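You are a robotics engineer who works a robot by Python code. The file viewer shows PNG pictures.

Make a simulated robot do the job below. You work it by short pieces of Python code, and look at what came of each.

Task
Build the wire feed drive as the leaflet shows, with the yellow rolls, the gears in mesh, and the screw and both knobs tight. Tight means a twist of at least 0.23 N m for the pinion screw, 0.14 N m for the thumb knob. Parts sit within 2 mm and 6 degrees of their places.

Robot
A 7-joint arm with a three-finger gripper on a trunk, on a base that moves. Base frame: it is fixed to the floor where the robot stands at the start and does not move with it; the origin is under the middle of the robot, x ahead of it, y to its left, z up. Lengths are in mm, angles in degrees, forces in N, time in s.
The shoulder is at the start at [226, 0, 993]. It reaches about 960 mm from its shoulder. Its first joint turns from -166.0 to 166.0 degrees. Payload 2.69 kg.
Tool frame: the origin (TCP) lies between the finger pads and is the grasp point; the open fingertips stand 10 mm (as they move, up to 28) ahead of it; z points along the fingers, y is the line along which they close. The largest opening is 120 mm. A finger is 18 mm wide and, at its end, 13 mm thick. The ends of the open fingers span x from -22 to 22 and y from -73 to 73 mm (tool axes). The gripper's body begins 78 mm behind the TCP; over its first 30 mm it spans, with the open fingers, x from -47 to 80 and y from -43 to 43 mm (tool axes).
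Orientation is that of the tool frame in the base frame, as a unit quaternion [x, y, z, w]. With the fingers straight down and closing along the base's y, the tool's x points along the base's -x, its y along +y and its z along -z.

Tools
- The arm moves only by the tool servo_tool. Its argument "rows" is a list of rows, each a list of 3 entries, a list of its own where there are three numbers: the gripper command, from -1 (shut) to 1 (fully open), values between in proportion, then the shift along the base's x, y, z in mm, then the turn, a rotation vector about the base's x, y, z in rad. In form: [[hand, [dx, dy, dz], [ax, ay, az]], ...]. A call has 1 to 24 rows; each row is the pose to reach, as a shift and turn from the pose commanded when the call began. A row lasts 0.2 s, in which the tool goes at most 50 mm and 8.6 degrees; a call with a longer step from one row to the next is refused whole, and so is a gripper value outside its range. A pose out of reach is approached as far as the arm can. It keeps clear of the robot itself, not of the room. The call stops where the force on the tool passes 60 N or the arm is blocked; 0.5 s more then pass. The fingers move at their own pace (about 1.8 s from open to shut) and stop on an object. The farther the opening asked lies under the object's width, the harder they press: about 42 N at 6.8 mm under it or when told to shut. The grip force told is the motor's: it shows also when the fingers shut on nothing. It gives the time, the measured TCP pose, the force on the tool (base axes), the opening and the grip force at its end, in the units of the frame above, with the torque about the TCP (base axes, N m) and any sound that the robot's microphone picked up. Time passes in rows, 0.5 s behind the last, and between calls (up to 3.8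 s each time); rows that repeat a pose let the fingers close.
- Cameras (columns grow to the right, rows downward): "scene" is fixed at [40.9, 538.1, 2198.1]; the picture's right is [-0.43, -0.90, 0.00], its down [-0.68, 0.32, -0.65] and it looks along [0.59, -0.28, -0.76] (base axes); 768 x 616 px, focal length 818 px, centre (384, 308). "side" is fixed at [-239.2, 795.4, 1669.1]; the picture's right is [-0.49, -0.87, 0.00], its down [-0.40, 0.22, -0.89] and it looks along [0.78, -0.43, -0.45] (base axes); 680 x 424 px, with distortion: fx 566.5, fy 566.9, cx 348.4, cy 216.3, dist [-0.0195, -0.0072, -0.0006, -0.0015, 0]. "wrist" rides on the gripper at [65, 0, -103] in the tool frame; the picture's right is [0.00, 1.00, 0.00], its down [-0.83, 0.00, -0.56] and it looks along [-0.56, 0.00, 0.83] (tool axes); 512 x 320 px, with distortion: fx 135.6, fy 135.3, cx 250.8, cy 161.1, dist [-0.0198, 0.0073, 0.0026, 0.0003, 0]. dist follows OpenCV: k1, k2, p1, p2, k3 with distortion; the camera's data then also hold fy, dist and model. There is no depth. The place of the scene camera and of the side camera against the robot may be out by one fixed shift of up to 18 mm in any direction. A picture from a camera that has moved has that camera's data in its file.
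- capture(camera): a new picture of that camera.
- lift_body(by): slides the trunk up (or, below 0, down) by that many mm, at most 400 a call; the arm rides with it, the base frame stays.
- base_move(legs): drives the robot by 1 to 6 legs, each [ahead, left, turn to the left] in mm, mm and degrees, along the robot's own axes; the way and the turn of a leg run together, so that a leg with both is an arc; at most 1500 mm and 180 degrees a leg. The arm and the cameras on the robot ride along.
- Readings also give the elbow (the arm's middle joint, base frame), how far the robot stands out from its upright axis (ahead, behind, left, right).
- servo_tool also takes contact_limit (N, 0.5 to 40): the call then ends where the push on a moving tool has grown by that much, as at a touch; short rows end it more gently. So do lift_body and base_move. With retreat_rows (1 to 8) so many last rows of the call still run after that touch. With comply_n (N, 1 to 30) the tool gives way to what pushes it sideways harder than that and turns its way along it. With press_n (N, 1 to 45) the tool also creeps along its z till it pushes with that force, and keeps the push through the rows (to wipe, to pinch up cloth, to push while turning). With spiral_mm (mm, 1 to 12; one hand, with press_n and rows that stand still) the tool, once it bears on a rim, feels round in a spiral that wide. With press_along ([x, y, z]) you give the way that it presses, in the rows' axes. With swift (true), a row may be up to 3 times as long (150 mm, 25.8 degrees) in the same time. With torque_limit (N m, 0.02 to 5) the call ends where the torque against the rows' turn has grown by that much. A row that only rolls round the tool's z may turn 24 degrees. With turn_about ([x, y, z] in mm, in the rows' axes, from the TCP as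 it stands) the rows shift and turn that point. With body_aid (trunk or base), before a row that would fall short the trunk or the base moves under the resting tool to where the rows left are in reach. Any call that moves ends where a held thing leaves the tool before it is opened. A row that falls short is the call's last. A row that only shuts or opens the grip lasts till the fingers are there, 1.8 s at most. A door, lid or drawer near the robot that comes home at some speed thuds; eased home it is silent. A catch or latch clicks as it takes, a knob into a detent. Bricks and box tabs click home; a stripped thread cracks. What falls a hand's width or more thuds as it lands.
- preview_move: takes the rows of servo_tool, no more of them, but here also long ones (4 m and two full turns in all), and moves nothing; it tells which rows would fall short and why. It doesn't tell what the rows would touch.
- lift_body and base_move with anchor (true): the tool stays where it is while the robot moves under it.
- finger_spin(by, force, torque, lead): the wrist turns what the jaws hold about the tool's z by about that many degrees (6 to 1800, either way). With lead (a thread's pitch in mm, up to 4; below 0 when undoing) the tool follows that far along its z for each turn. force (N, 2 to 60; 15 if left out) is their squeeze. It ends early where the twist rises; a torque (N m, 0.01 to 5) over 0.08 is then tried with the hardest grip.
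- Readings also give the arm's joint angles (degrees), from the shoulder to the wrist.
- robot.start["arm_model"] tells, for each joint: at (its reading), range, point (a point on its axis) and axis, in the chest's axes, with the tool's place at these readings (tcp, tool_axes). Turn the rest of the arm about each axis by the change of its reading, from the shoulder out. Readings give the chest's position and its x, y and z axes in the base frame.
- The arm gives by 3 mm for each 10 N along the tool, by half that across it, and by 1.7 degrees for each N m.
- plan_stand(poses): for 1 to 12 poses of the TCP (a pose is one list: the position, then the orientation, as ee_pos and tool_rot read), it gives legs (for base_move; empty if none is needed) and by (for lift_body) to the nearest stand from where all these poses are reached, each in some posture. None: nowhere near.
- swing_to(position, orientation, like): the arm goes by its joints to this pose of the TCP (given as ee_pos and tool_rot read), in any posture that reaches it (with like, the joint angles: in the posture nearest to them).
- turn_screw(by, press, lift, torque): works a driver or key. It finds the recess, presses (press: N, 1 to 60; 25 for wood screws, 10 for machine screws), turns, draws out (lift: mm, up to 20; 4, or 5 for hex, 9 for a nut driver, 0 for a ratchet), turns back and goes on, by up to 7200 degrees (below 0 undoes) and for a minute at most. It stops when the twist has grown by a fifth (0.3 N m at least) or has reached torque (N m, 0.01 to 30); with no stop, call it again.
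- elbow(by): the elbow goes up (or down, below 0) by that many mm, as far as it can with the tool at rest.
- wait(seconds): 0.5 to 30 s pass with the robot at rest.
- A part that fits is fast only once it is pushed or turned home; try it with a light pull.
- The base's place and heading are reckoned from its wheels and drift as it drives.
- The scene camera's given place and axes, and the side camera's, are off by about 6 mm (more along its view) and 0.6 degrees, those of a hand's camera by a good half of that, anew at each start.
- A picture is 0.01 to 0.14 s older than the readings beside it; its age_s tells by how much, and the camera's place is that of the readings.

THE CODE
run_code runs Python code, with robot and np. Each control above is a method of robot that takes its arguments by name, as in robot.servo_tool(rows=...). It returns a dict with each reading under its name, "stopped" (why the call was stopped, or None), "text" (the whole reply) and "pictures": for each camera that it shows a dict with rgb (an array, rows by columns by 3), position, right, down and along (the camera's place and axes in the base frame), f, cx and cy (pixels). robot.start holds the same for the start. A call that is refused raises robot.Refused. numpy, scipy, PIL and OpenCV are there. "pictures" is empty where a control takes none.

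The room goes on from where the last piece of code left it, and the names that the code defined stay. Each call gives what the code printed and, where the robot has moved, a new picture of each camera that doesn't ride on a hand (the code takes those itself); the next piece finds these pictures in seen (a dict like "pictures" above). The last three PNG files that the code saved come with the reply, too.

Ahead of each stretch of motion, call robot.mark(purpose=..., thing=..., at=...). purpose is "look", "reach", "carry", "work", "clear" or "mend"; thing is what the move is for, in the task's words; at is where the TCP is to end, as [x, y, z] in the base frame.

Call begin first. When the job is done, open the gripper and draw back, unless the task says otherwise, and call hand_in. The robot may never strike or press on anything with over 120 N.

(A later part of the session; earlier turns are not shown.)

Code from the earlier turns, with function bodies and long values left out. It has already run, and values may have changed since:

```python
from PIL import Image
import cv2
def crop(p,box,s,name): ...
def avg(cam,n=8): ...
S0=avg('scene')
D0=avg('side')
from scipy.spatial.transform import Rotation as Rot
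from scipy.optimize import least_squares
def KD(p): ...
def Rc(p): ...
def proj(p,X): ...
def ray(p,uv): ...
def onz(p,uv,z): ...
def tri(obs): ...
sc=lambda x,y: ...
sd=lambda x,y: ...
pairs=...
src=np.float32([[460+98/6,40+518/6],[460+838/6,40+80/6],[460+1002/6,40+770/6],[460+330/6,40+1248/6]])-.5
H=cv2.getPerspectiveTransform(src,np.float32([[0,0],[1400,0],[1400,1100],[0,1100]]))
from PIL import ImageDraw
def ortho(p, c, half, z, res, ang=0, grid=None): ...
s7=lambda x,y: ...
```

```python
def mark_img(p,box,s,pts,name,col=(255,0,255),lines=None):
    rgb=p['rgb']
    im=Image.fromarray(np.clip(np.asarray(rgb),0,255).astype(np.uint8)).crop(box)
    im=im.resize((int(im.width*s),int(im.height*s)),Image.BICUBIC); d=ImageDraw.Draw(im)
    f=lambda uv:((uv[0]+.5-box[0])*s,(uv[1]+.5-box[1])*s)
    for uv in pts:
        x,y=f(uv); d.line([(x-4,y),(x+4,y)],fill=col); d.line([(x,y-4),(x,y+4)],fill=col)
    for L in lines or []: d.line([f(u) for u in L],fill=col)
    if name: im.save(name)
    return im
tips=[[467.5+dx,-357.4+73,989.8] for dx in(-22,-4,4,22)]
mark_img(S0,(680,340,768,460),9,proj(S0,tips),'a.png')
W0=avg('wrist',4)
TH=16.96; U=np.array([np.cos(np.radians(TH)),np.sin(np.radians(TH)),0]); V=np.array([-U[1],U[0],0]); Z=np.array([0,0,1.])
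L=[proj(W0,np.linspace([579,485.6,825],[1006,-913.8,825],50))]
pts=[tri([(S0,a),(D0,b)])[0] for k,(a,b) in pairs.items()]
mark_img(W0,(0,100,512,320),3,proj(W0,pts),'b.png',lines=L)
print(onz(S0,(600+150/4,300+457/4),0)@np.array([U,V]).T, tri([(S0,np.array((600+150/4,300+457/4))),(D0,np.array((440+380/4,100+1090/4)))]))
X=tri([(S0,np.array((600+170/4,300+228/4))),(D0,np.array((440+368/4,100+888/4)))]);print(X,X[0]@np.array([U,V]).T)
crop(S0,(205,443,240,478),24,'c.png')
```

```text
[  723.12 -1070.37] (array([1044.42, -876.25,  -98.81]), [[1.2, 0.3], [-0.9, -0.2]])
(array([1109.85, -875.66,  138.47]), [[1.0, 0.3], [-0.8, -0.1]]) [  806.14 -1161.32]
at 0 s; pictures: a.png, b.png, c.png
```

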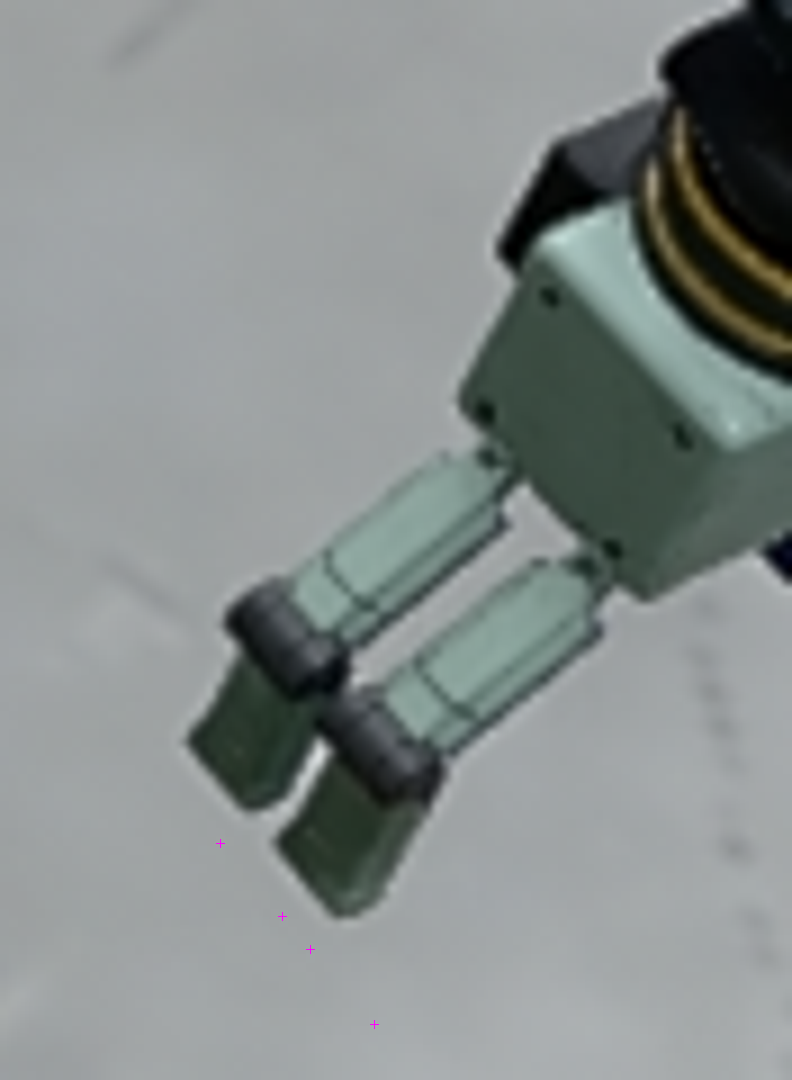

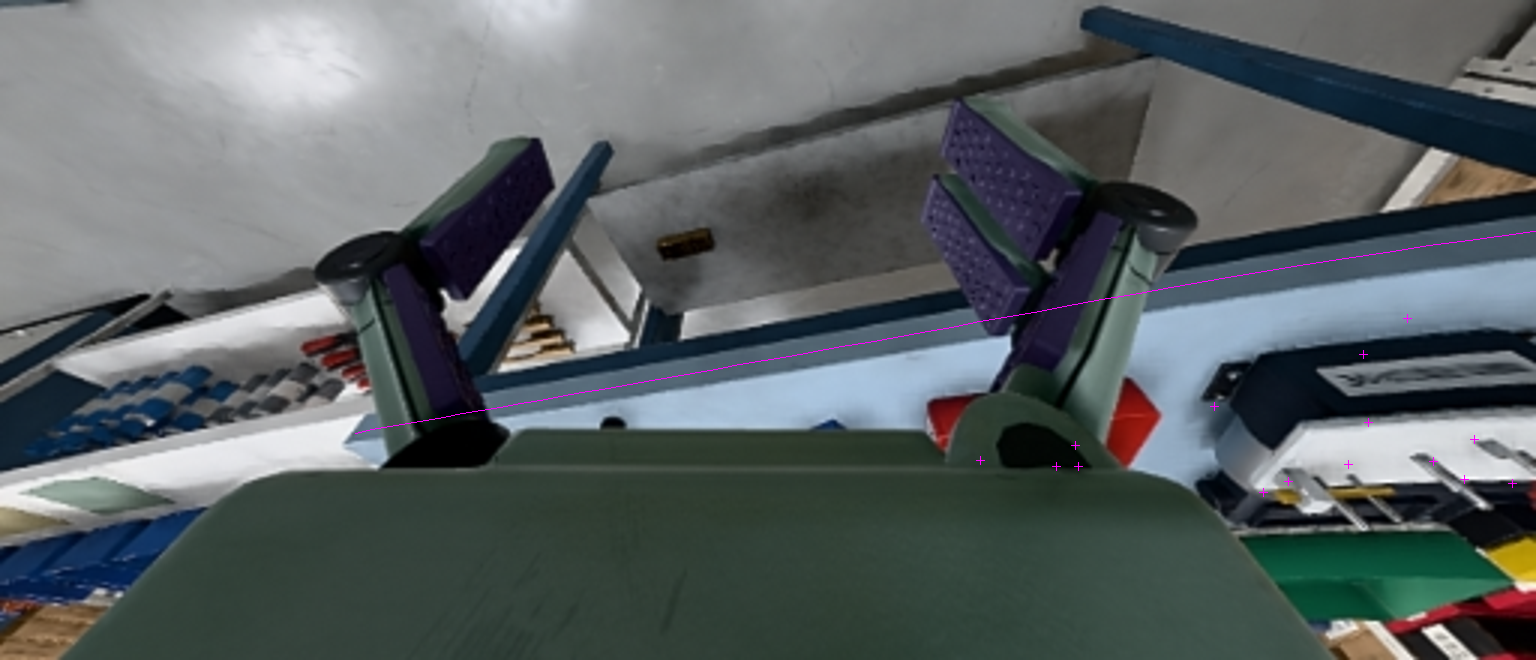

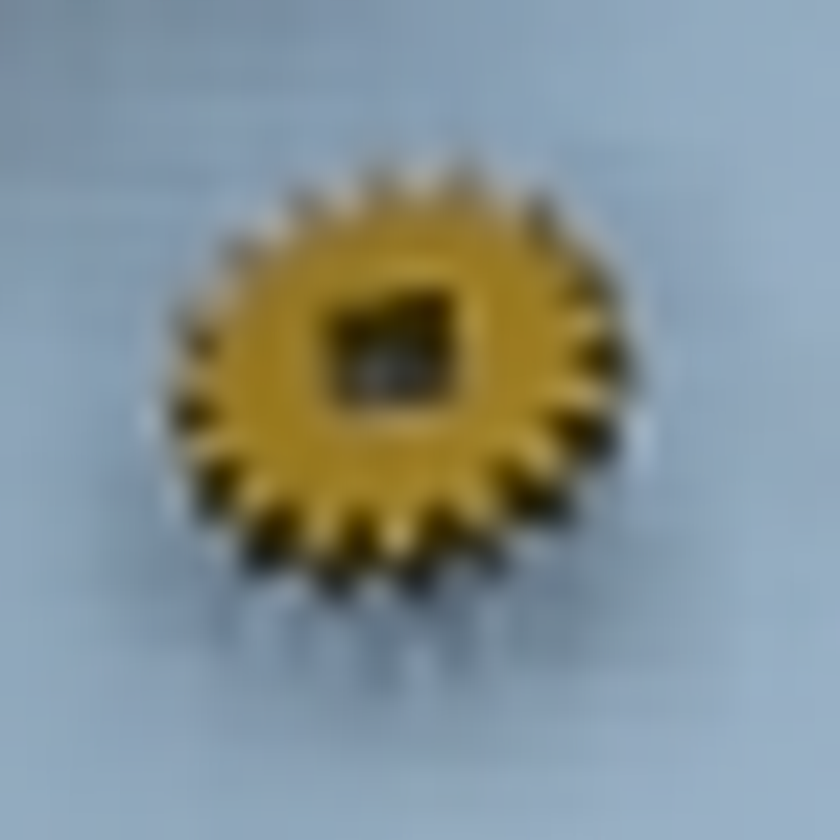

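```python
def zoom(p,box,s,name,step=10,gain=1,gamma=1):
    rgb=255*(np.clip(np.asarray(p['rgb'],float)*gain,0,255)/255)**gamma
    im=Image.fromarray(rgb.astype(np.uint8)).crop(box)
    im=im.resize((int(im.width*s),int(im.height*s)),Image.BICUBIC); d=ImageDraw.Draw(im,'RGBA')
    if step:
        for x in range(-(-box[0]//step)*step,box[2],step):
            u=(x+.5-box[0])*s; d.line([(u,0),(u,8)],fill=(255,0,255,255)); d.text((u+2,8),str(x),fill=(255,0,255,255))
        for y in range(-(-box[1]//step)*step,box[3],step):
            u=(y+.5-box[1])*s; d.line([(0,u),(8,u)],fill=(255,0,255,255)); d.text((10,u-4),str(y),fill=(255,0,255,255))
    if name: im.save(name)
    return im
zoom(W0,(392,190,512,290),10,'a.png')
zoom(W0,(100,135,230,260),8,'b.png')
zoom(S0,(400,290,540,405),8,'c.png')
```

```text
at 0 s; pictures: a.png, b.png, c.png
```

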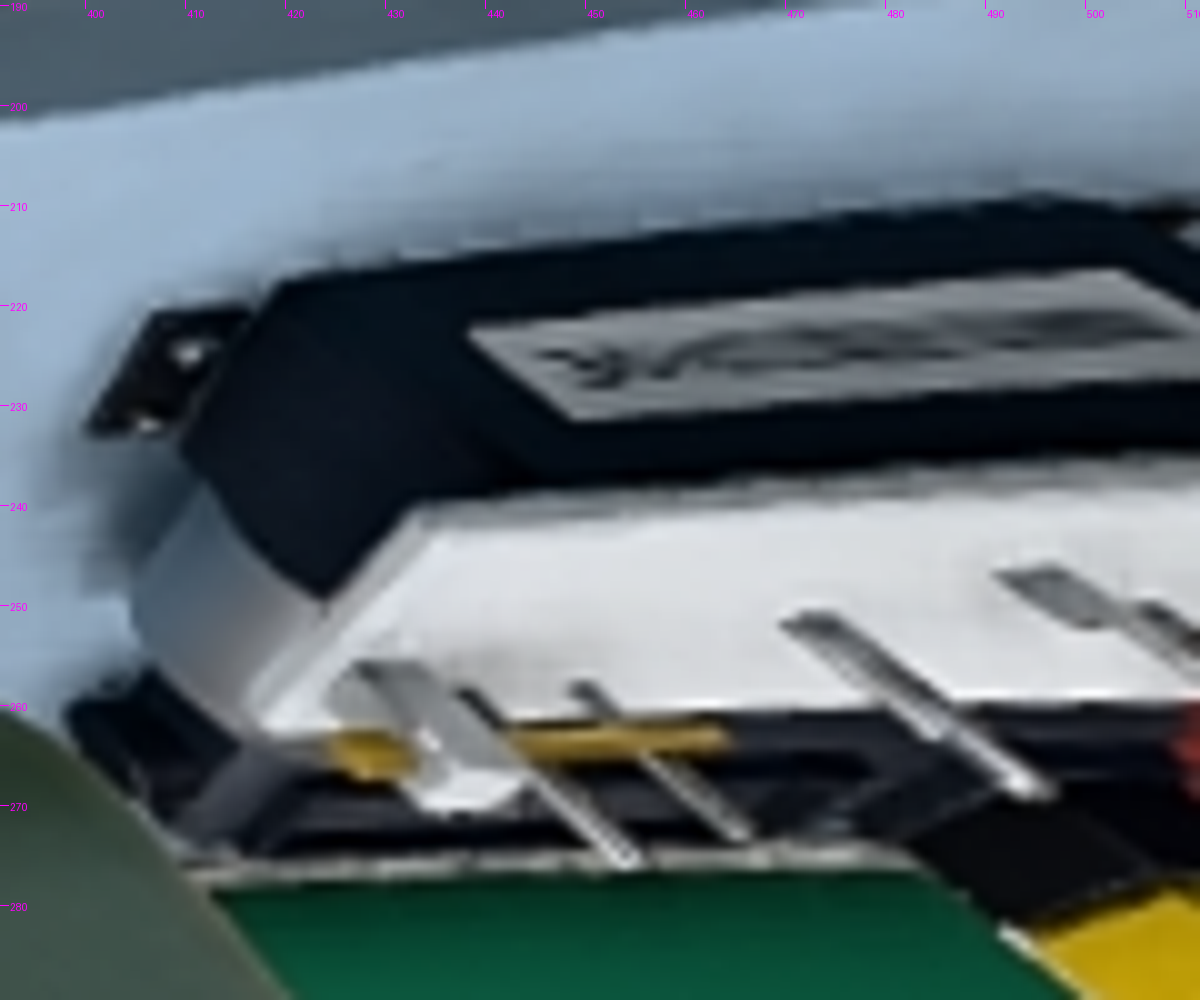

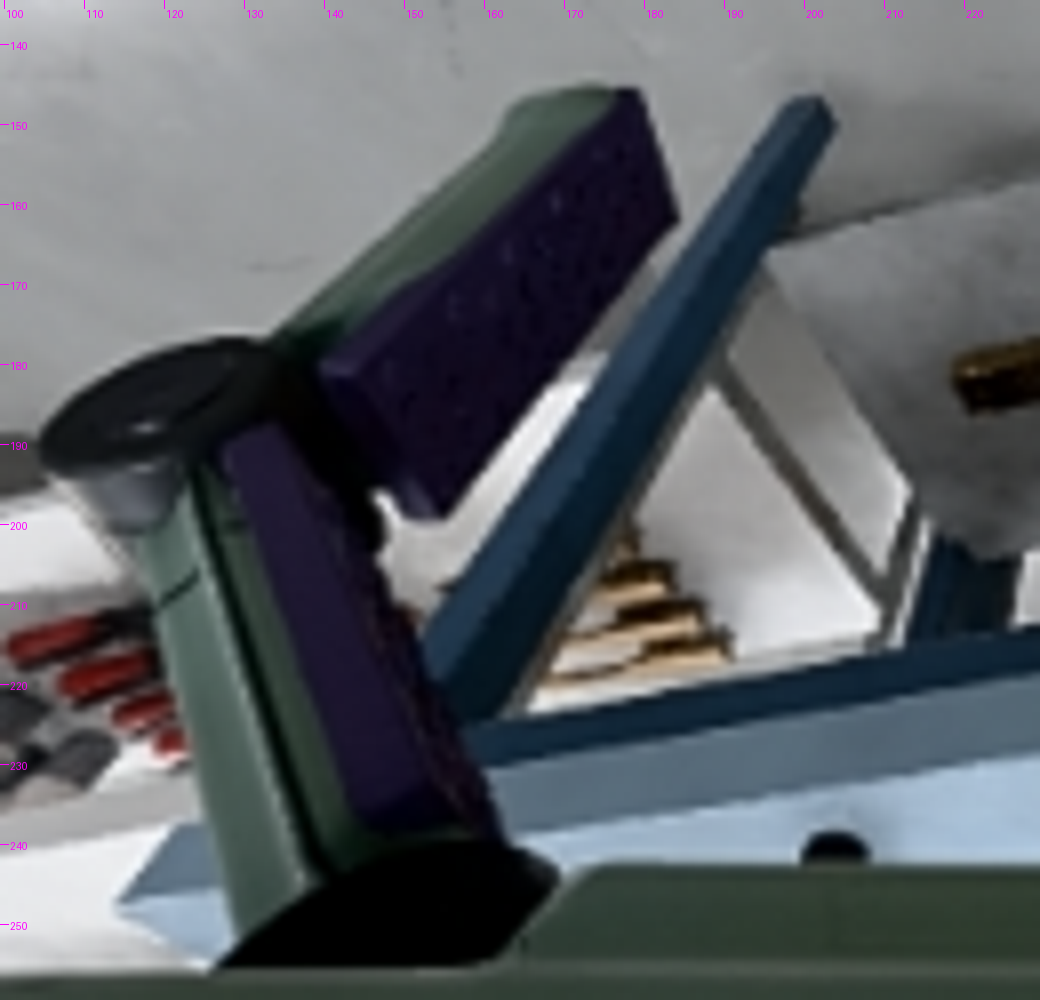

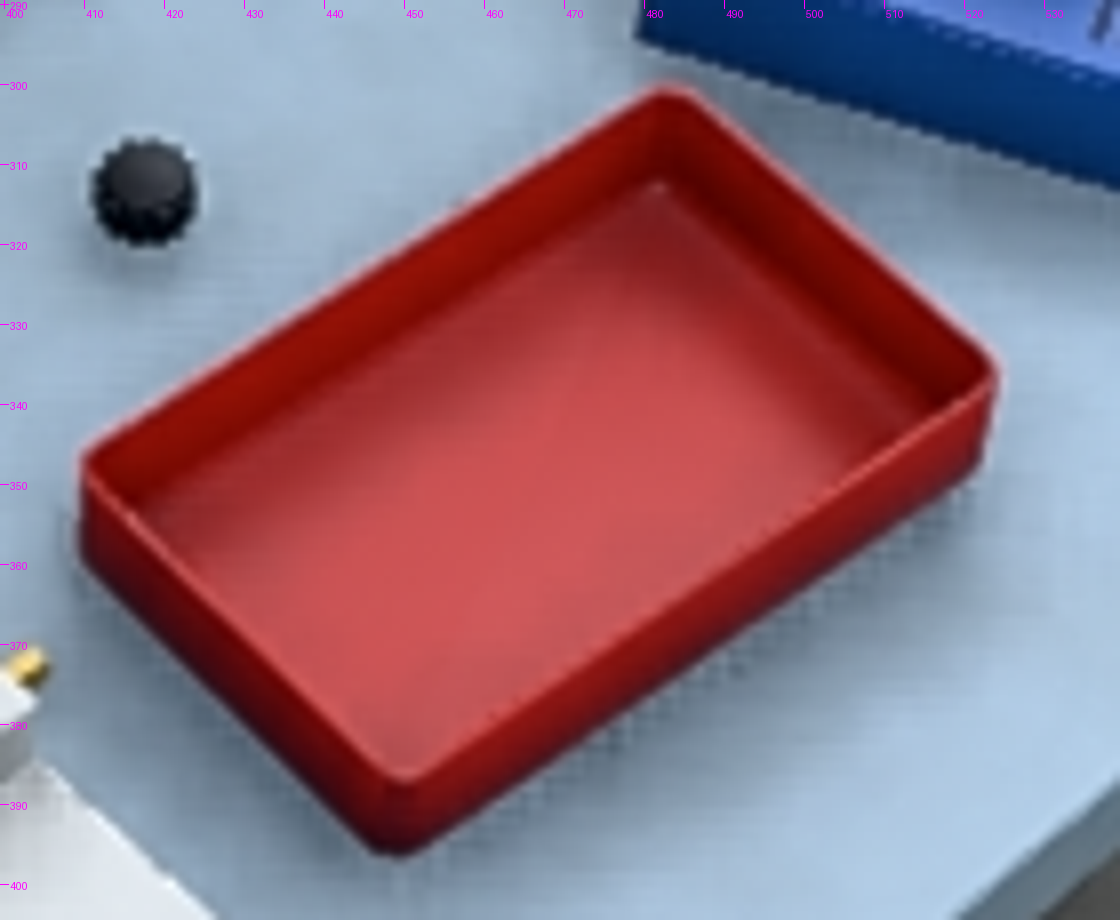

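```python
def adj(p,dt,dr):
    q=dict(p); R=Rc(p)@Rot.from_rotvec(np.radians(dr)).as_matrix().T
    q['position']=np.array(p['position'])+dt; q['right'],q['down'],q['along']=R; return q
h=np.array([.5,.5])
obs={k:{'S':a-h,'D':b-h} for k,(a,b) in pairs.items()}
for k,(a,b) in {'gear2':((460+100/6,40+703/6),s7(138,530)),'gear1':((540+672/6,170+414/6),s7(1008,738)),'leafTL':((460+98/6,40+518/6),s7(147,197)),'leafTR':((460+838/6,40+80/6),s7(645,40)),'leafBR':((460+1002/6,40+770/6),s7(830,567)),'leafBL':((460+330/6,40+1248/6),s7(365,797)),
 'keyend':((540+234/6,170+442/6),s7(670,773)),'keybend':((540+197/6,170+608/6),s7(660,858)),'keyshort':((540+281/6,170+631/6),s7(731,870)),'knob2':((540+645/6,170+622/6),s7(1018,845)),'roll2':((540+367/6,170+303/6),s7(757,700)),'c2':((540+1256/6,170+262/6),(440+594/4,100+347/4)),
  'l1TL':((279,197),(279,145)),'l1TR':((433,113),(377,116))}.items(): obs[k]={'S':np.array(a)-h,'D':np.array(b)-h}
for k,uv in {'plateFR':(435,242.5),'shaft':(501,251),'postR':(494,268.3),'pinR1':(454,275.5),'pinR2':(465.3,273),'c2':(114,247.3)}.items(): obs[k]['W']=np.array(uv)
names=list(obs); X0=np.array([tri([(S0,obs[k]['S']),(D0,obs[k]['D'])])[0] for k in names])
ontable={'leafcorner':0,'holderL':1,'foot':1,'footB':2,'leafBR':0,'leafBL':0,'keyend':2,'keybend':2,'keyshort':2,'c2':0}
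tipuv=np.array([[680+188/9,340+742/9],[680+250/9,340+812/9],[680+277/9,340+843/9],[680+342/9,340+920/9]])-h
def cams(x): return {'S':adj(S0,x[0:3]+x[18:21],x[3:6]),'D':adj(D0,x[6:9]+x[18:21],x[9:12]),'W':adj(W0,x[12:15],x[15:18])}
def res(x):
    C=cams(x); X=x[22:].reshape(-1,3); r=[]
    for k,Xk in zip(names,X):
        for c,uv in obs[k].items(): r+=list((proj(C[c],Xk)-uv)/.5)
        if k in ontable: r.append((Xk[2]-x[21]-ontable[k])/1)
    r+=list(((proj(C['S'],np.array(tips)+[0,-1,1.5])-tipuv)/1.5).ravel())
    r+=list(x[0:3]/5)+list(x[3:6]/.4)+list(x[6:9]/5)+list(x[9:12]/.4)+list(x[12:15]/2.5)+list(x[15:18]/.25)+list(x[18:21]/10)
    return np.array(r)
s=least_squares(res,np.r_[np.zeros(21),825,X0.ravel()]); print(s.cost,s.x[:22])
C=cams(s.x); SC,DC=C['S'],C['D']; PT=dict(zip(names,s.x[22:].reshape(-1,3)))
for k,X in PT.items(): print(k,X,X@np.array([U,V]).T)
ZT=s.x[21]
for k,(uv,z) in {'pinion':((221,457.5),8),'roll1':((270,312.5),12),'c1':((69,394),0),'c2':((749,213),0),'edge':((275,613),0)}.items(): X=onz(SC,uv,ZT+z); PT[k]=X; print(k,X,X@np.array([U,V]).T)
cov=np.linalg.inv(s.jac.T@s.jac); print(np.sqrt(np.diag(cov))[21:28])
```

```text
319.864678722416 [ -3.58   5.06   3.63   0.3    0.09  -0.35  -0.43  -2.63   0.69  -0.09  -0.03   0.07   1.18   0.61  -0.29  -0.08   0.     0.04 -16.04   9.72  17.29 860.53]
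plateFL [693.41 342.71 931.84] [763.22 125.54]
plateFR [760.02 110.09 932.11] [ 759.08 -116.4 ]
plateBL [805.02 377.65 932.84] [880.17 126.4 ]
shaft [759.44 237.02 944.82] [795.55   5.17]
postL [774.74 270.34 966.33] [819.9   32.59]
postR [789.86 216.81 967.73] [818.75 -23.02]
pinL1 [793.27 335.74 971.74] [856.7   89.74]
pinL2 [799.13 311.14 968.76] [855.14  64.5 ]
pinR2 [833.36 197.18 966.11] [854.64 -54.49]
pinR1 [842.12 170.91 971.14] [855.35 -82.17]
leafcorner [1073.81  170.48  860.54] [1076.84 -150.17]
holderL [1001.64  133.76  861.62] [ 997.1  -164.24]
screw [1021.3   103.45  881.27] [1007.06 -198.96]
foot [717.25 343.28 861.72] [786.19 119.13]
footB [783.21 363.44 862.14] [855.16 119.17]
knob [1018.56   -1.24  875.54] [ 973.9  -298.31]
armhole [652.26 385.26 889.1 ] [736.28 178.23]
gear2 [1414.81 -373.95  878.42] [1244.19 -770.39]
gear1 [ 976.09 -588.48  881.56] [ 761.97 -847.61]
leafTL [1243.86 -250.7  1130.67] [1116.63 -602.64]
leafTR [1367.56 -662.31 1125.44] [ 1114.88 -1032.43]
leafBR [1226.12 -708.86  860.26] [  966.01 -1035.69]
leafBL [1107.   -300.59  860.65] [ 971.17 -610.44]
keyend [1051.95 -442.05  862.83] [ 877.25 -729.68]
keybend [ 984.15 -378.33  862.64] [ 830.98 -648.95]
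keyshort [ 960.14 -400.05  862.51] [ 801.69 -662.73]
knob2 [ 895.72 -515.75  875.46] [ 706.32 -754.61]
roll2 [1086.36 -527.18  871.88] [ 885.33 -821.15]
c2 [ 958.71 -872.32  860.41] [  662.56 -1114.04]
l1TL [1226.15  212.1  1122.24] [1234.69 -154.8 ]
l1TR [1338.58 -195.66 1120.98] [1223.29 -577.62]
pinion [865.99 492.78 868.53] [972.07 218.74]
roll1 [1158.59  284.81  872.53] [1191.28  -65.54]
c1 [1143.28  721.62  860.53] [1304.06  356.74]
c2 [ 959.02 -873.06  860.53] [  662.64 -1114.84]
edge [550.85 504.71 860.53] [674.12 322.08]
[4.37 3.66 4.19 4.38 3.1  2.98 3.21]
at 0 s; pictures: none, as the robot has not moved
```

```python
s=least_squares(res,s.x,loss='cauchy',f_scale=2); print(s.cost,s.x[:22])
C=cams(s.x); SC,DC=C['S'],C['D']; PT=dict(zip(names,s.x[22:].reshape(-1,3)))
for k,X in PT.items(): print(k,X,X@np.array([U,V]).T,[(c,(proj(C[c],X)-uv).round(1)) for c,uv in obs[k].items()])
print(proj(C['S'],np.array(tips)+[0,-1,1.5])-tipuv)
ZT=s.x[21]
for k,(uv,z) in {'pinion':((221,457.5),8),'roll1':((270,312.5),12),'c1':((69,394),0),'c2':((749,213),0),'edge':((275,613),0)}.items(): X=onz(SC,uv,ZT+z); PT[k]=X; print(k,X,X@np.array([U,V]).T)
for uv in [(392,202),(430,197),(480,190),(170,238),(229,229),(114,247.3)]: print(onz(C['W'],uv,ZT)@np.array([U,V]).T)
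```

```text
44.14299890560363 [ -3.15   3.79   0.5    0.4    0.21  -0.42   0.9   -4.66   1.41  -0.05  -0.05  -0.     0.54   0.43  -0.61  -0.08   0.04   0.01  -9.82  -2.07   9.11 863.93]
plateFL [689.46 333.61 933.38] [756.79 117.99] [('S', array([-0., -0.])), ('D', array([0., 0.]))]
plateFR [754.75 103.77 933.69] [ 752.19 -120.91] [('S', array([ 0. , -0.2])), ('D', array([0. , 0.4])), ('W', array([0.1, 0. ]))]
plateBL [799.62 368.07 934.56] [872.21 118.8 ] [('S', array([0.1, 0. ])), ('D', array([-0.1, -0. ]))]
shaft [754.42 229.12 946.3 ] [788.45  -0.91] [('S', array([-0.1,  0.2])), ('D', array([0.2, 0. ])), ('W', array([-0.1,  0.4]))]
postL [769.67 261.98 967.47] [812.62  26.07] [('S', array([0.1, 0. ])), ('D', array([-0.2, -0. ]))]
postR [784.45 209.1  968.92] [811.33 -28.82] [('S', array([-0. ,  0.1])), ('D', array([-0. , -0.3])), ('W', array([ 0. , -0.2]))]
pinL1 [788.1  326.57 972.85] [849.09  82.48] [('S', array([0., 0.])), ('D', array([-0., -0.]))]
pinL2 [793.82 302.27 969.92] [847.47  57.57] [('S', array([-0.1, -0. ])), ('D', array([0.2, 0. ]))]
pinR2 [827.35 189.68 967.25] [846.7  -59.91] [('S', array([-0. , -0.1])), ('D', array([ 0. , -0.3])), ('W', array([ 0.1, -0.5]))]
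pinR1 [835.96 163.72 972.24] [847.36 -87.26] [('S', array([-0.,  0.])), ('D', array([0. , 0.1])), ('W', array([-0.1,  0.2]))]
leafcorner [1063.54  163.65  863.93] [1065.03 -153.7 ] [('S', array([-0.1, -0. ])), ('D', array([0.2, 0. ]))]
holderL [992.3  127.49 864.99] [ 986.33 -167.52] [('S', array([-0.1, -0.1])), ('D', array([0.1, 0.1]))]
screw [1011.79   97.47  884.23] [ 996.22 -201.91] [('S', array([0., 0.])), ('D', array([-0., -0.]))]
foot [712.28 334.5  865.03] [778.87 112.18] [('S', array([ 0. , -0.1])), ('D', array([-0. ,  0.1]))]
footB [777.46 354.31 865.56] [847.   112.11] [('S', array([0.1, 0.3])), ('D', array([-0.2, -0.7]))]
knob [1008.79   -5.78  878.6 ] [ 963.23 -299.79] [('S', array([-0.1, -0. ])), ('D', array([0.1, 0. ]))]
armhole [648.75 375.79 891.27] [730.16 170.21] [('S', array([-0.1, -0. ])), ('D', array([0.2, 0. ]))]
gear2 [1396.59 -372.19  882.7 ] [1227.28 -763.4 ] [('S', array([0.1, 0. ])), ('D', array([-0.2, -0. ]))]
gear1 [ 965.41 -584.45  884.61] [ 752.94 -840.64] [('S', array([0., 0.])), ('D', array([-0.1, -0. ]))]
leafTL [1230.15 -251.95 1130.58] [1103.15 -599.83] [('S', array([-0., -0.])), ('D', array([0.1, 0. ]))]
leafTR [1349.79 -656.34 1125.87] [ 1099.63 -1021.53] [('S', array([0., 0.])), ('D', array([-0.1, -0. ]))]
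leafBR [1211.22 -702.79  863.73] [  953.53 -1025.54] [('S', array([-0. ,  0.2])), ('D', array([ 0. , -0.5]))]
leafBL [1094.99 -300.79  864.06] [ 959.62 -607.12] [('S', array([-0.2, -0.1])), ('D', array([0.3, 0.3]))]
keyend [1040.33 -440.07  866.18] [ 866.72 -724.4 ] [('S', array([ 0.1, -0.2])), ('D', array([-0.1,  0.6]))]
keybend [ 973.78 -377.35  866.03] [ 821.35 -644.99] [('S', array([-0.1, -0.1])), ('D', array([0.1, 0.2]))]
keyshort [ 950.08 -398.75  865.89] [ 792.44 -658.56] [('S', array([0., 0.])), ('D', array([-0. , -0.1]))]
knob2 [ 886.59 -513.05  878.35] [ 698.37 -749.35] [('S', array([0., 0.])), ('D', array([-0., -0.]))]
roll2 [1073.9  -523.77  875.37] [ 874.41 -814.25] [('S', array([0.1, 0. ])), ('D', array([-0.2, -0. ]))]
c2 [ 947.54 -863.69  863.85] [  654.38 -1102.53] [('S', array([-0.,  0.])), ('D', array([ 0.1, -0.1])), ('W', array([0., 0.]))]
l1TL [1214.4   204.11 1122.1 ] [1221.12 -159.01] [('S', array([0.1, 0. ])), ('D', array([-0.1, -0. ]))]
l1TR [1323.24 -197.55 1121.23] [1208.07 -574.95] [('S', array([0.1, 0. ])), ('D', array([-0.1, -0. ]))]
[[ 15.11  19.  ]
 [  1.21   3.08]
 [ -4.87  -3.94]
 [-18.96 -20.45]]
pinion [859.37 481.95 871.93] [962.58 210.31]
roll1 [1147.27  276.39  875.93] [1177.99  -70.29]
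c1 [1133.47  707.66  863.93] [1290.6   346.25]
c2 [ 947.84 -864.48  863.93] [  654.44 -1103.37]
edge [548.4  494.1  863.93] [668.68 312.64]
[ 666.3  -180.22]
[671.16 -92.43]
[671.49   5.88]
[ 656.51 -860.93]
[ 661.63 -645.17]
[  654.01 -1102.21]
at 0 s; pictures: none, as the robot has not moved
```

```python
tipuv=tipuv[::-1]
s=least_squares(res,s.x,loss='soft_l1',f_scale=2); print(s.cost,s.x[:22])
C=cams(s.x); SC,DC=C['S'],C['D']; PT=dict(zip(names,s.x[22:].reshape(-1,3)))
uv_=lambda X:np.asarray(X)@np.array([U,V]).T
for k,X in PT.items(): print(k,X,uv_(X))
print(proj(C['S'],np.array(tips)+[0,-1,1.5])-tipuv)
ZT=s.x[21]
for k,(uv,z) in {'pinion':((221,457.5),8),'roll1':((270,312.5),12),'c1':((69,394),0),'c2':((749,213),0),'edge':((275,613),0),'armB':((142,423),28)}.items(): X=onz(SC,uv,ZT+z); PT[k]=X; print(k,X,uv_(X))
for uv in [(392,202),(430,197),(480,190),(170,238),(229,229),(114,247.3)]: print(uv_(onz(C['W'],uv,ZT)))
im=Image.new('RGB',(1200,600)); im.paste(ortho(SC,PT['pinion'],25,PT['pinion'][2],1/12,grid=10),(0,0)); im.paste(ortho(SC,PT['shaft'],25,PT['shaft'][2],1/12,grid=10),(600,0)); im.save('a.png')
ortho(SC,PT['shaft']+[15,0,0],(110,160),PT['postL'][2],1/4,grid=20).save('b.png')
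ortho(SC,PT['screw'],40,PT['screw'][2],1/10,grid=10).save('c.png')
```

```text
9.462121519333166 [ -3.05   4.73   0.15   0.35   0.21  -0.45   1.16  -4.66   1.84  -0.07  -0.04  -0.02   1.72   0.79  -0.61  -0.04   0.02   0.05  -7.57   0.21   8.49 863.82]
plateFL [691.45 335.44 933.46] [759.23 119.15]
plateFR [756.71 105.61 933.75] [ 754.61 -119.72]
plateBL [801.57 369.84 934.64] [874.59 119.93]
shaft [756.2  231.05 946.54] [790.72   0.42]
postL [771.6  263.83 967.58] [815.    27.28]
postR [786.24 211.03 969.16] [813.6  -27.49]
pinL1 [790.02 328.41 972.95] [851.45  83.67]
pinL2 [795.73 304.11 970.03] [849.83  58.76]
pinR2 [829.17 191.57 967.5 ] [848.99 -58.63]
pinR1 [837.81 165.6  972.45] [849.68 -86.  ]
leafcorner [1065.6   165.23  863.84] [1067.46 -152.79]
holderL [994.38 129.09 864.9 ] [ 988.79 -166.59]
screw [1013.73   99.15  884.28] [ 998.56 -200.87]
foot [714.4  336.22 864.94] [781.41 113.2 ]
footB [779.53 356.02 865.41] [849.48 113.14]
knob [1010.76   -4.12  878.64] [ 965.6  -298.78]
armhole [650.81 377.58 891.31] [732.65 171.31]
gear2 [1398.86 -370.98  882.59] [1229.81 -762.89]
gear1 [ 967.58 -583.14  884.57] [ 755.4  -840.02]
leafTL [1232.09 -250.22 1130.65] [1105.51 -598.74]
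leafTR [1352.14 -655.15 1125.85] [ 1102.22 -1021.09]
leafBR [1213.55 -701.8   863.6 ] [  956.05 -1025.28]
leafBL [1097.18 -299.38  863.95] [ 962.13 -606.41]
keyend [1042.58 -438.76  866.1 ] [ 869.25 -723.8 ]
keybend [ 975.96 -375.94  865.93] [ 823.85 -644.28]
keyshort [ 952.27 -397.35  865.79] [ 794.94 -657.85]
knob2 [ 888.7  -511.61  878.35] [ 700.81 -748.59]
roll2 [1076.1  -522.48  875.31] [ 876.89 -813.66]
c2 [ 949.81 -862.96  863.71] [  656.77 -1102.49]
l1TL [1216.05  205.94 1122.19] [1223.23 -157.75]
l1TR [1325.17 -195.86 1121.28] [1210.4 -573.9]
[[-0.29 -0.27]
 [-0.1   0.15]
 [-0.19  0.01]
 [-0.18 -0.18]]
pinion [861.4  483.54 871.82] [964.99 211.24]
roll1 [1149.24  277.92  875.82] [1180.33  -69.4 ]
c1 [1135.31  708.99  863.82] [1292.74  346.98]
c2 [ 950.12 -863.59  863.82] [  656.88 -1103.18]
edge [550.59 495.82 863.82] [671.27 313.65]
armB [985.13 595.17 891.82] [1115.89  281.92]
[ 668.3  -179.32]
[673.18 -91.28]
[673.52   7.33]
[ 658.41 -860.88]
[ 663.56 -645.04]
[  655.88 -1102.03]
at 0 s; pictures: a.png, b.png, c.png
```

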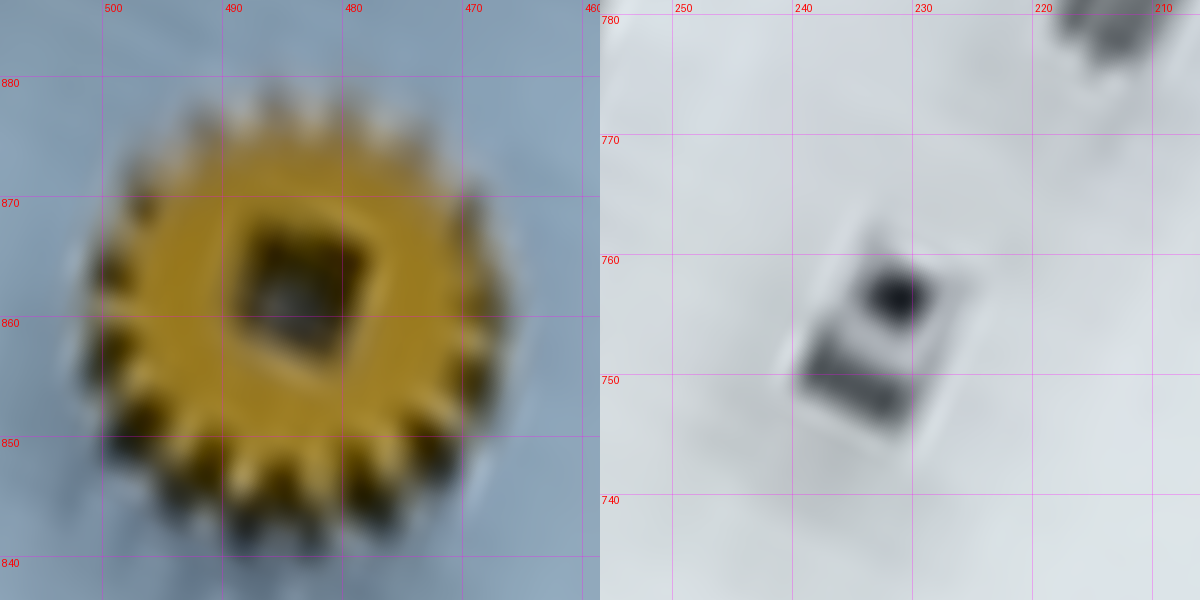

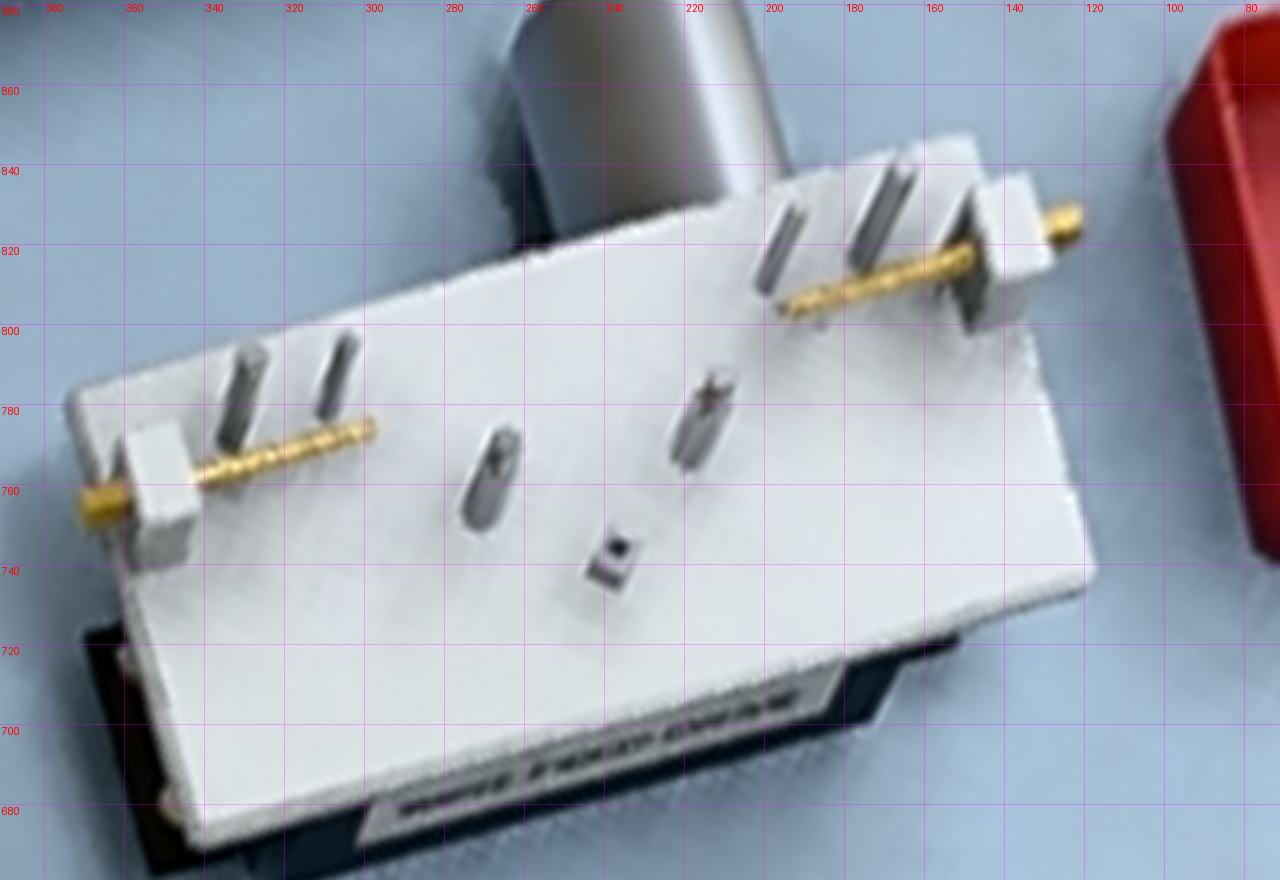

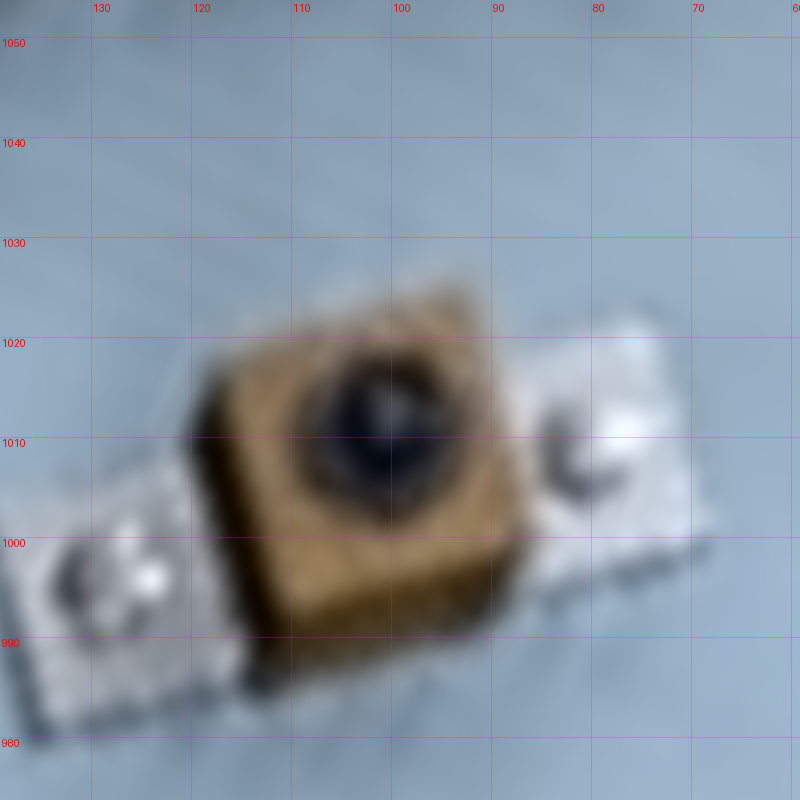

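```python
def leg_to(cur,tgt):
    d=np.array(tgt[:2])-cur[:2]; t=tgt[2]-cur[2]; a=np.radians(cur[2]+t/2)
    k=np.sinc(np.radians(t)/2/np.pi)
    return [float((d[0]*np.cos(a)+d[1]*np.sin(a))/k),float((-d[0]*np.sin(a)+d[1]*np.cos(a))/k),float(t)]
st=348*U-300*V
leg=leg_to(np.array(robot.start['robot x, y, heading']),[st[0],st[1],16.3]); print(st,leg)
robot.mark(purpose='reach',thing='pinion',at=[861,483,893])
r=robot.lift_body(by=40); print(r['text'])
r=robot.base_move(legs=[leg]); print(r['text'])
W1=avg('wrist',4); zoom(W1,(0,0,512,320),2.5,'a.png',step=50)
```

```text
[ 420.38 -185.44    0.  ] [389.78310301402917, -243.68487904943035, 16.3]
t: 1.1
ee_pos: [467.2, -357.8, 1039.2]
tool_rot: [0.0, 1.0, 0.0, 0.0]
force: [1.3, -0.9, 0.0]
moment: [0.05, -0.02, -0.03]
opening: 120.0
grasp_force: 0.1
joint angles: [112.6, 107.9, -66.6, 105.3, 114.4, -106.5, 0.1]
elbow: [128.9, -326.9, 1161.0]
trunk travel left (down, up): [-610.0, 3.0]
robot x, y, heading: [1.4, -0.1, -0.0]
stands out: [514.0, 306.0, 306.0, 438.0]
chest position: [126.8, -1.1, 1035.5]
chest axes: [[1.0, 0.0, -0.0002], [0.0, 1.0, 0.0001], [0.0002, -0.0001, 1.0]]
t: 4.1
ee_pos: [963.0, -400.8, 1039.5]
tool_rot: [-0.14, 0.99, 0.001, 0.001]
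force: [0.1, -0.1, -0.7]
moment: [0.0, 0.01, -0.02]
opening: 120.0
grasp_force: 0.0
joint angles: [112.6, 107.9, -66.6, 105.3, 114.4, -106.5, 0.1]
elbow: [623.4, -463.6, 1160.8]
trunk travel left (down, up): [-612.0, 1.0]
robot x, y, heading: [416.7, -191.1, 16.1]
stands out: [515.0, 306.0, 306.0, 438.0]
chest position: [536.1, -151.0, 1034.4]
chest axes: [[0.9613, 0.2756, -0.0004], [-0.2756, 0.9613, 0.0001], [0.0004, 0.0, 1.0]]
at 4 s; pictures: scene, side, a.png
```

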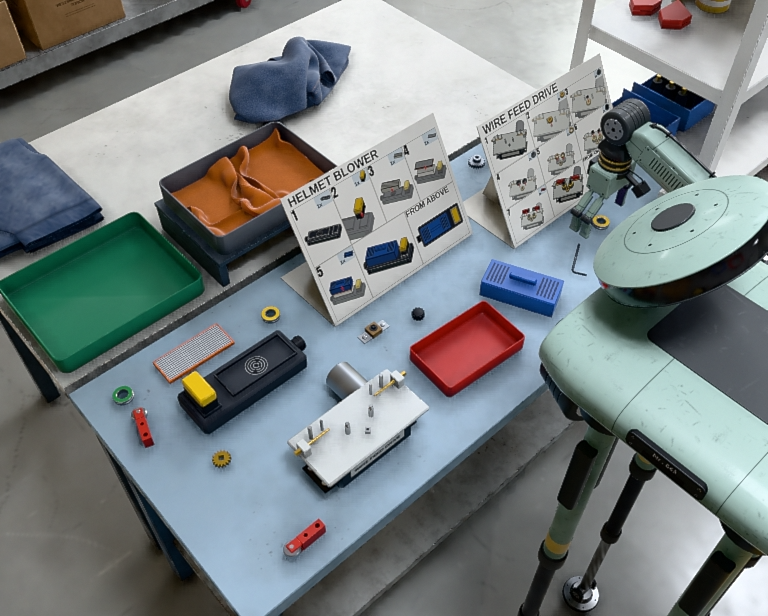

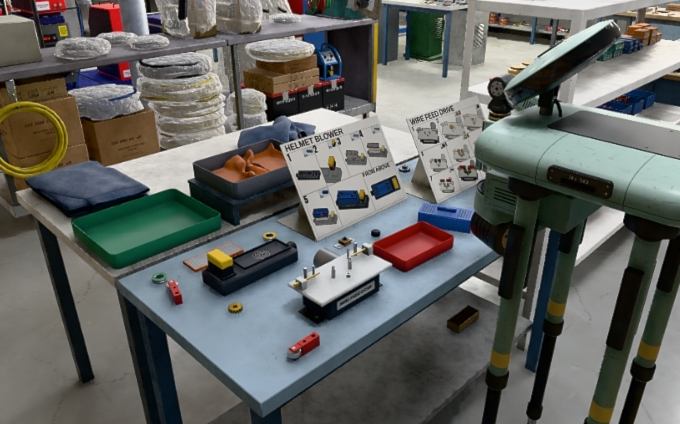

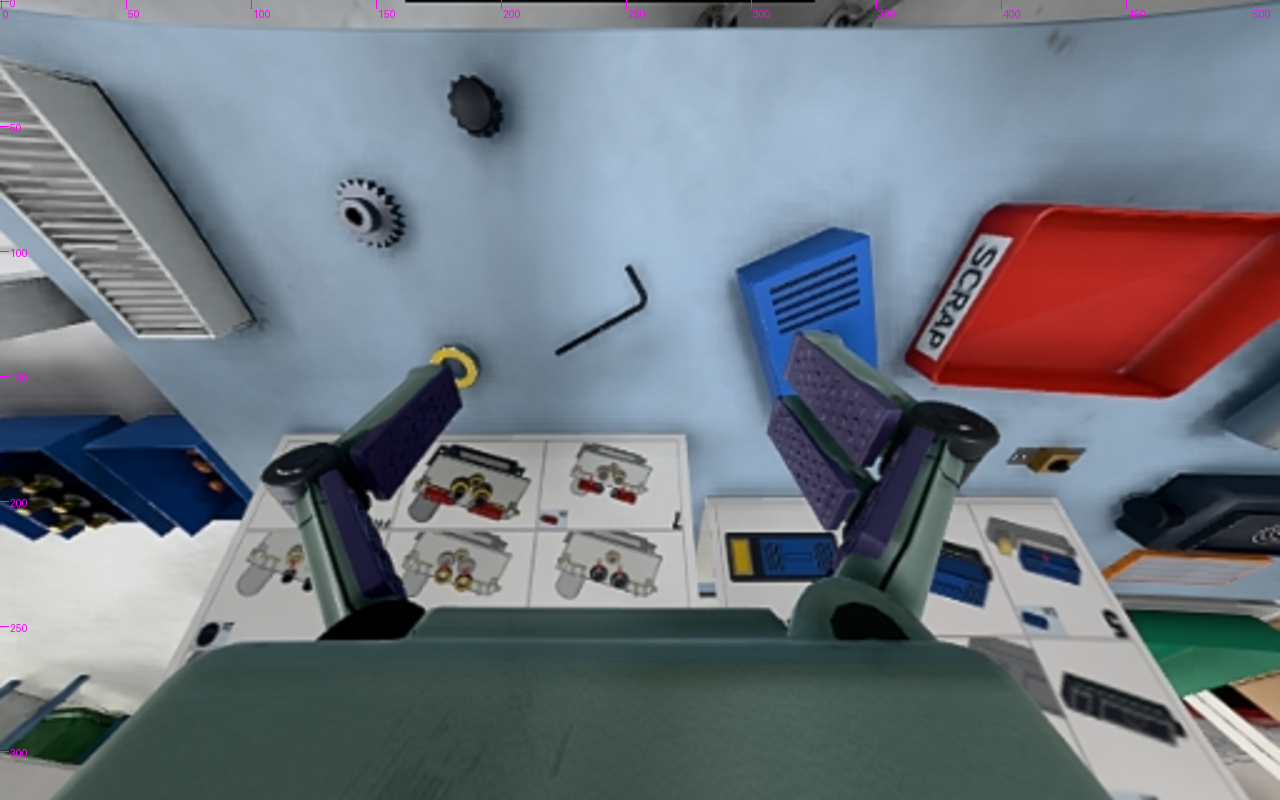

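```python
LAST=r; print({k:v for k,v in r.items() if k not in('text','pictures')})
Q0=Rot.from_quat([0,1,0,0])
def Ryaw(y): return Rot.from_euler('z',y,degrees=True)*Q0
def yaw_of(R): 
    y=R.as_matrix()[:,1]; return np.degrees(np.arctan2(-y[0],y[1]))
def hand(o): return float(np.clip(o/60-1,-1,1))
GRIP=1.0
def pose(r=None):
    r=r or LAST; return np.array(r['ee_pos'],float),Rot.from_quat(r['tool_rot'])
def smooth_path(pts,rad=40):
    pts=[np.array(p,float) for p in pts]; out=[pts[0]]
    for a,b,c in zip(pts,pts[1:],pts[2:]):
        la,lc=np.linalg.norm(a-b),np.linalg.norm(c-b); p=b+(a-b)*min(rad,la*.5)/la; q=b+(c-b)*min(rad,lc*.5)/lc
        out+=[(1-t)**2*p+2*t*(1-t)*b+t*t*q for t in np.linspace(0,1,12)]
    out.append(pts[-1]); out=np.array(out); s=np.r_[0,np.cumsum(np.linalg.norm(np.diff(out,axis=0),axis=1))]
    return out,s
def mkrows(wps,R=None,o=None,step=45,rad=40,rot_span=(0,1),o_from=0,rv=None,nmin=2):
    p0,R0=pose(); P,s=smooth_path([p0]+list(wps),rad); L=s[-1]
    if rv is None: rv=np.zeros(3) if R is None else (R*R0.inv()).as_rotvec()
    g=GRIP if o is None else hand(o)
    for n in range(nmin,80):
        w=np.ones(n)
        if n>=4: w[0]=w[-1]=.5
        f=np.cumsum(w)/w.sum(); fr=np.clip((f-rot_span[0])/(rot_span[1]-rot_span[0]),0,1)
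        if np.diff(np.r_[0,f]).max()*L<=step and np.degrees(np.linalg.norm(rv))*np.diff(np.r_[0,fr]).max()<=8.4: break
    return [[g if a>=o_from else GRIP,[float(np.interp(a*L,s,P[:,k])-p0[k]) for k in range(3)],[float(x) for x in rv*b]] for a,b in zip(f,fr)]
def brief(r):
    R=Rot.from_quat(r['tool_rot']); z=R.as_matrix()[:,2]
    print('t',r['t'],'pos',r['ee_pos'],'yaw %.1f'%yaw_of(R),'tilt',np.degrees(z[:2]).round(2),'F',r['force'],'M',r['moment'],'open',r['opening'],'gf',r['grasp_force'],'\n   q',r['joint angles'],'elbow',r['elbow'],'stopped:',r['stopped'])
    known=('t:','ee_pos','tool_rot','force','moment','opening','grasp_force','joint angles','elbow','trunk travel','robot x','stands out','chest ')
    for l in r['text'].split('\n'):
        if not l.startswith(known): print('   >>',l)
def servo(rows,**kw):
    global LAST,GRIP
    r=robot.servo_tool(rows=rows,**kw); LAST=r; GRIP=rows[-1][0]; brief(r); return r
def run(rows,**kw):
    while rows:
        part,rows=rows[:24],rows[24:]; r=servo(part,**kw)
        if r['stopped']: break
        d=np.array(part[-1][1]); Rr=Rot.from_rotvec(part[-1][2])
        rows=[[g,(np.array(p)-d).tolist(),(Rot.from_rotvec(a)*Rr.inv()).as_rotvec().tolist()] for g,p,a in rows]
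    return r
WV=[]
def look(n=4):
    w=avg('wrist',n); w['tcp'],w['R']=pose(); w['opening']=LAST['opening']; w['base']=np.array(LAST['robot x, y, heading']); w['q']=np.array(LAST['joint angles']); WV.append(w); return w
W1=look()
for w,(p,R) in ((W0,pose(robot.start)),(W1,pose())): print(R.inv().apply(w['position']-p),R.inv().apply(Rc(w)).round(4).tolist())
rows=mkrows([[800,150,1040]],Ryaw(85),o=60); print(len(rows)); print(robot.preview_move(rows=rows)['text'])
rows=mkrows([[800,150,1040],[861,483,1000],[861,483,890]],Ryaw(110),o=60,step=80); print(len(rows)); print(robot.preview_move(rows=rows))
im=zoom(W1,(80,168,290,255),7,None,step=0).rotate(180); im.save('a.png')
zoom(W1,(120,20,270,160),8,'b.png')
```

```text
{'stopped': None, 't': 4.1, 'ee_pos': [963.0, -400.8, 1039.5], 'tool_rot': [-0.14, 0.99, 0.001, 0.001], 'force': [0.1, -0.1, -0.7], 'moment': [0.0, 0.01, -0.02], 'opening': 120.0, 'grasp_force': 0.0, 'joint angles': [112.6, 107.9, -66.6, 105.3, 114.4, -106.5, 0.1], 'elbow': [623.4, -463.6, 1160.8], 'trunk travel left (down, up)': [-612.0, 1.0], 'robot x, y, heading': [416.7, -191.1, 16.1], 'stands out': [515.0, 306.0, 306.0, 438.0], 'chest position': [536.1, -151.0, 1034.4], 'chest axes': [[0.9613, 0.2756, -0.0004], [-0.2756, 0.9613, 0.0001], [0.0004, 0.0, 1.0]]}
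[  65.4    0.7 -103.3] [[0.0036, 1.0, -0.0009], [-0.8323, 0.0025, -0.5543], [-0.5543, 0.0028, 0.8323]]
[  64.      1.54 -104.34] [[0.0019, 1.0, 0.0012], [-0.833, 0.0022, -0.5533], [-0.5533, 0.0001, 0.833]]
14
every row is in reach
14
{'stopped': None, 'text': 'every row is in reach', 'every row is in reach': '', 'pictures': {}}
at 4 s; pictures: scene, side, a.png, b.png
```

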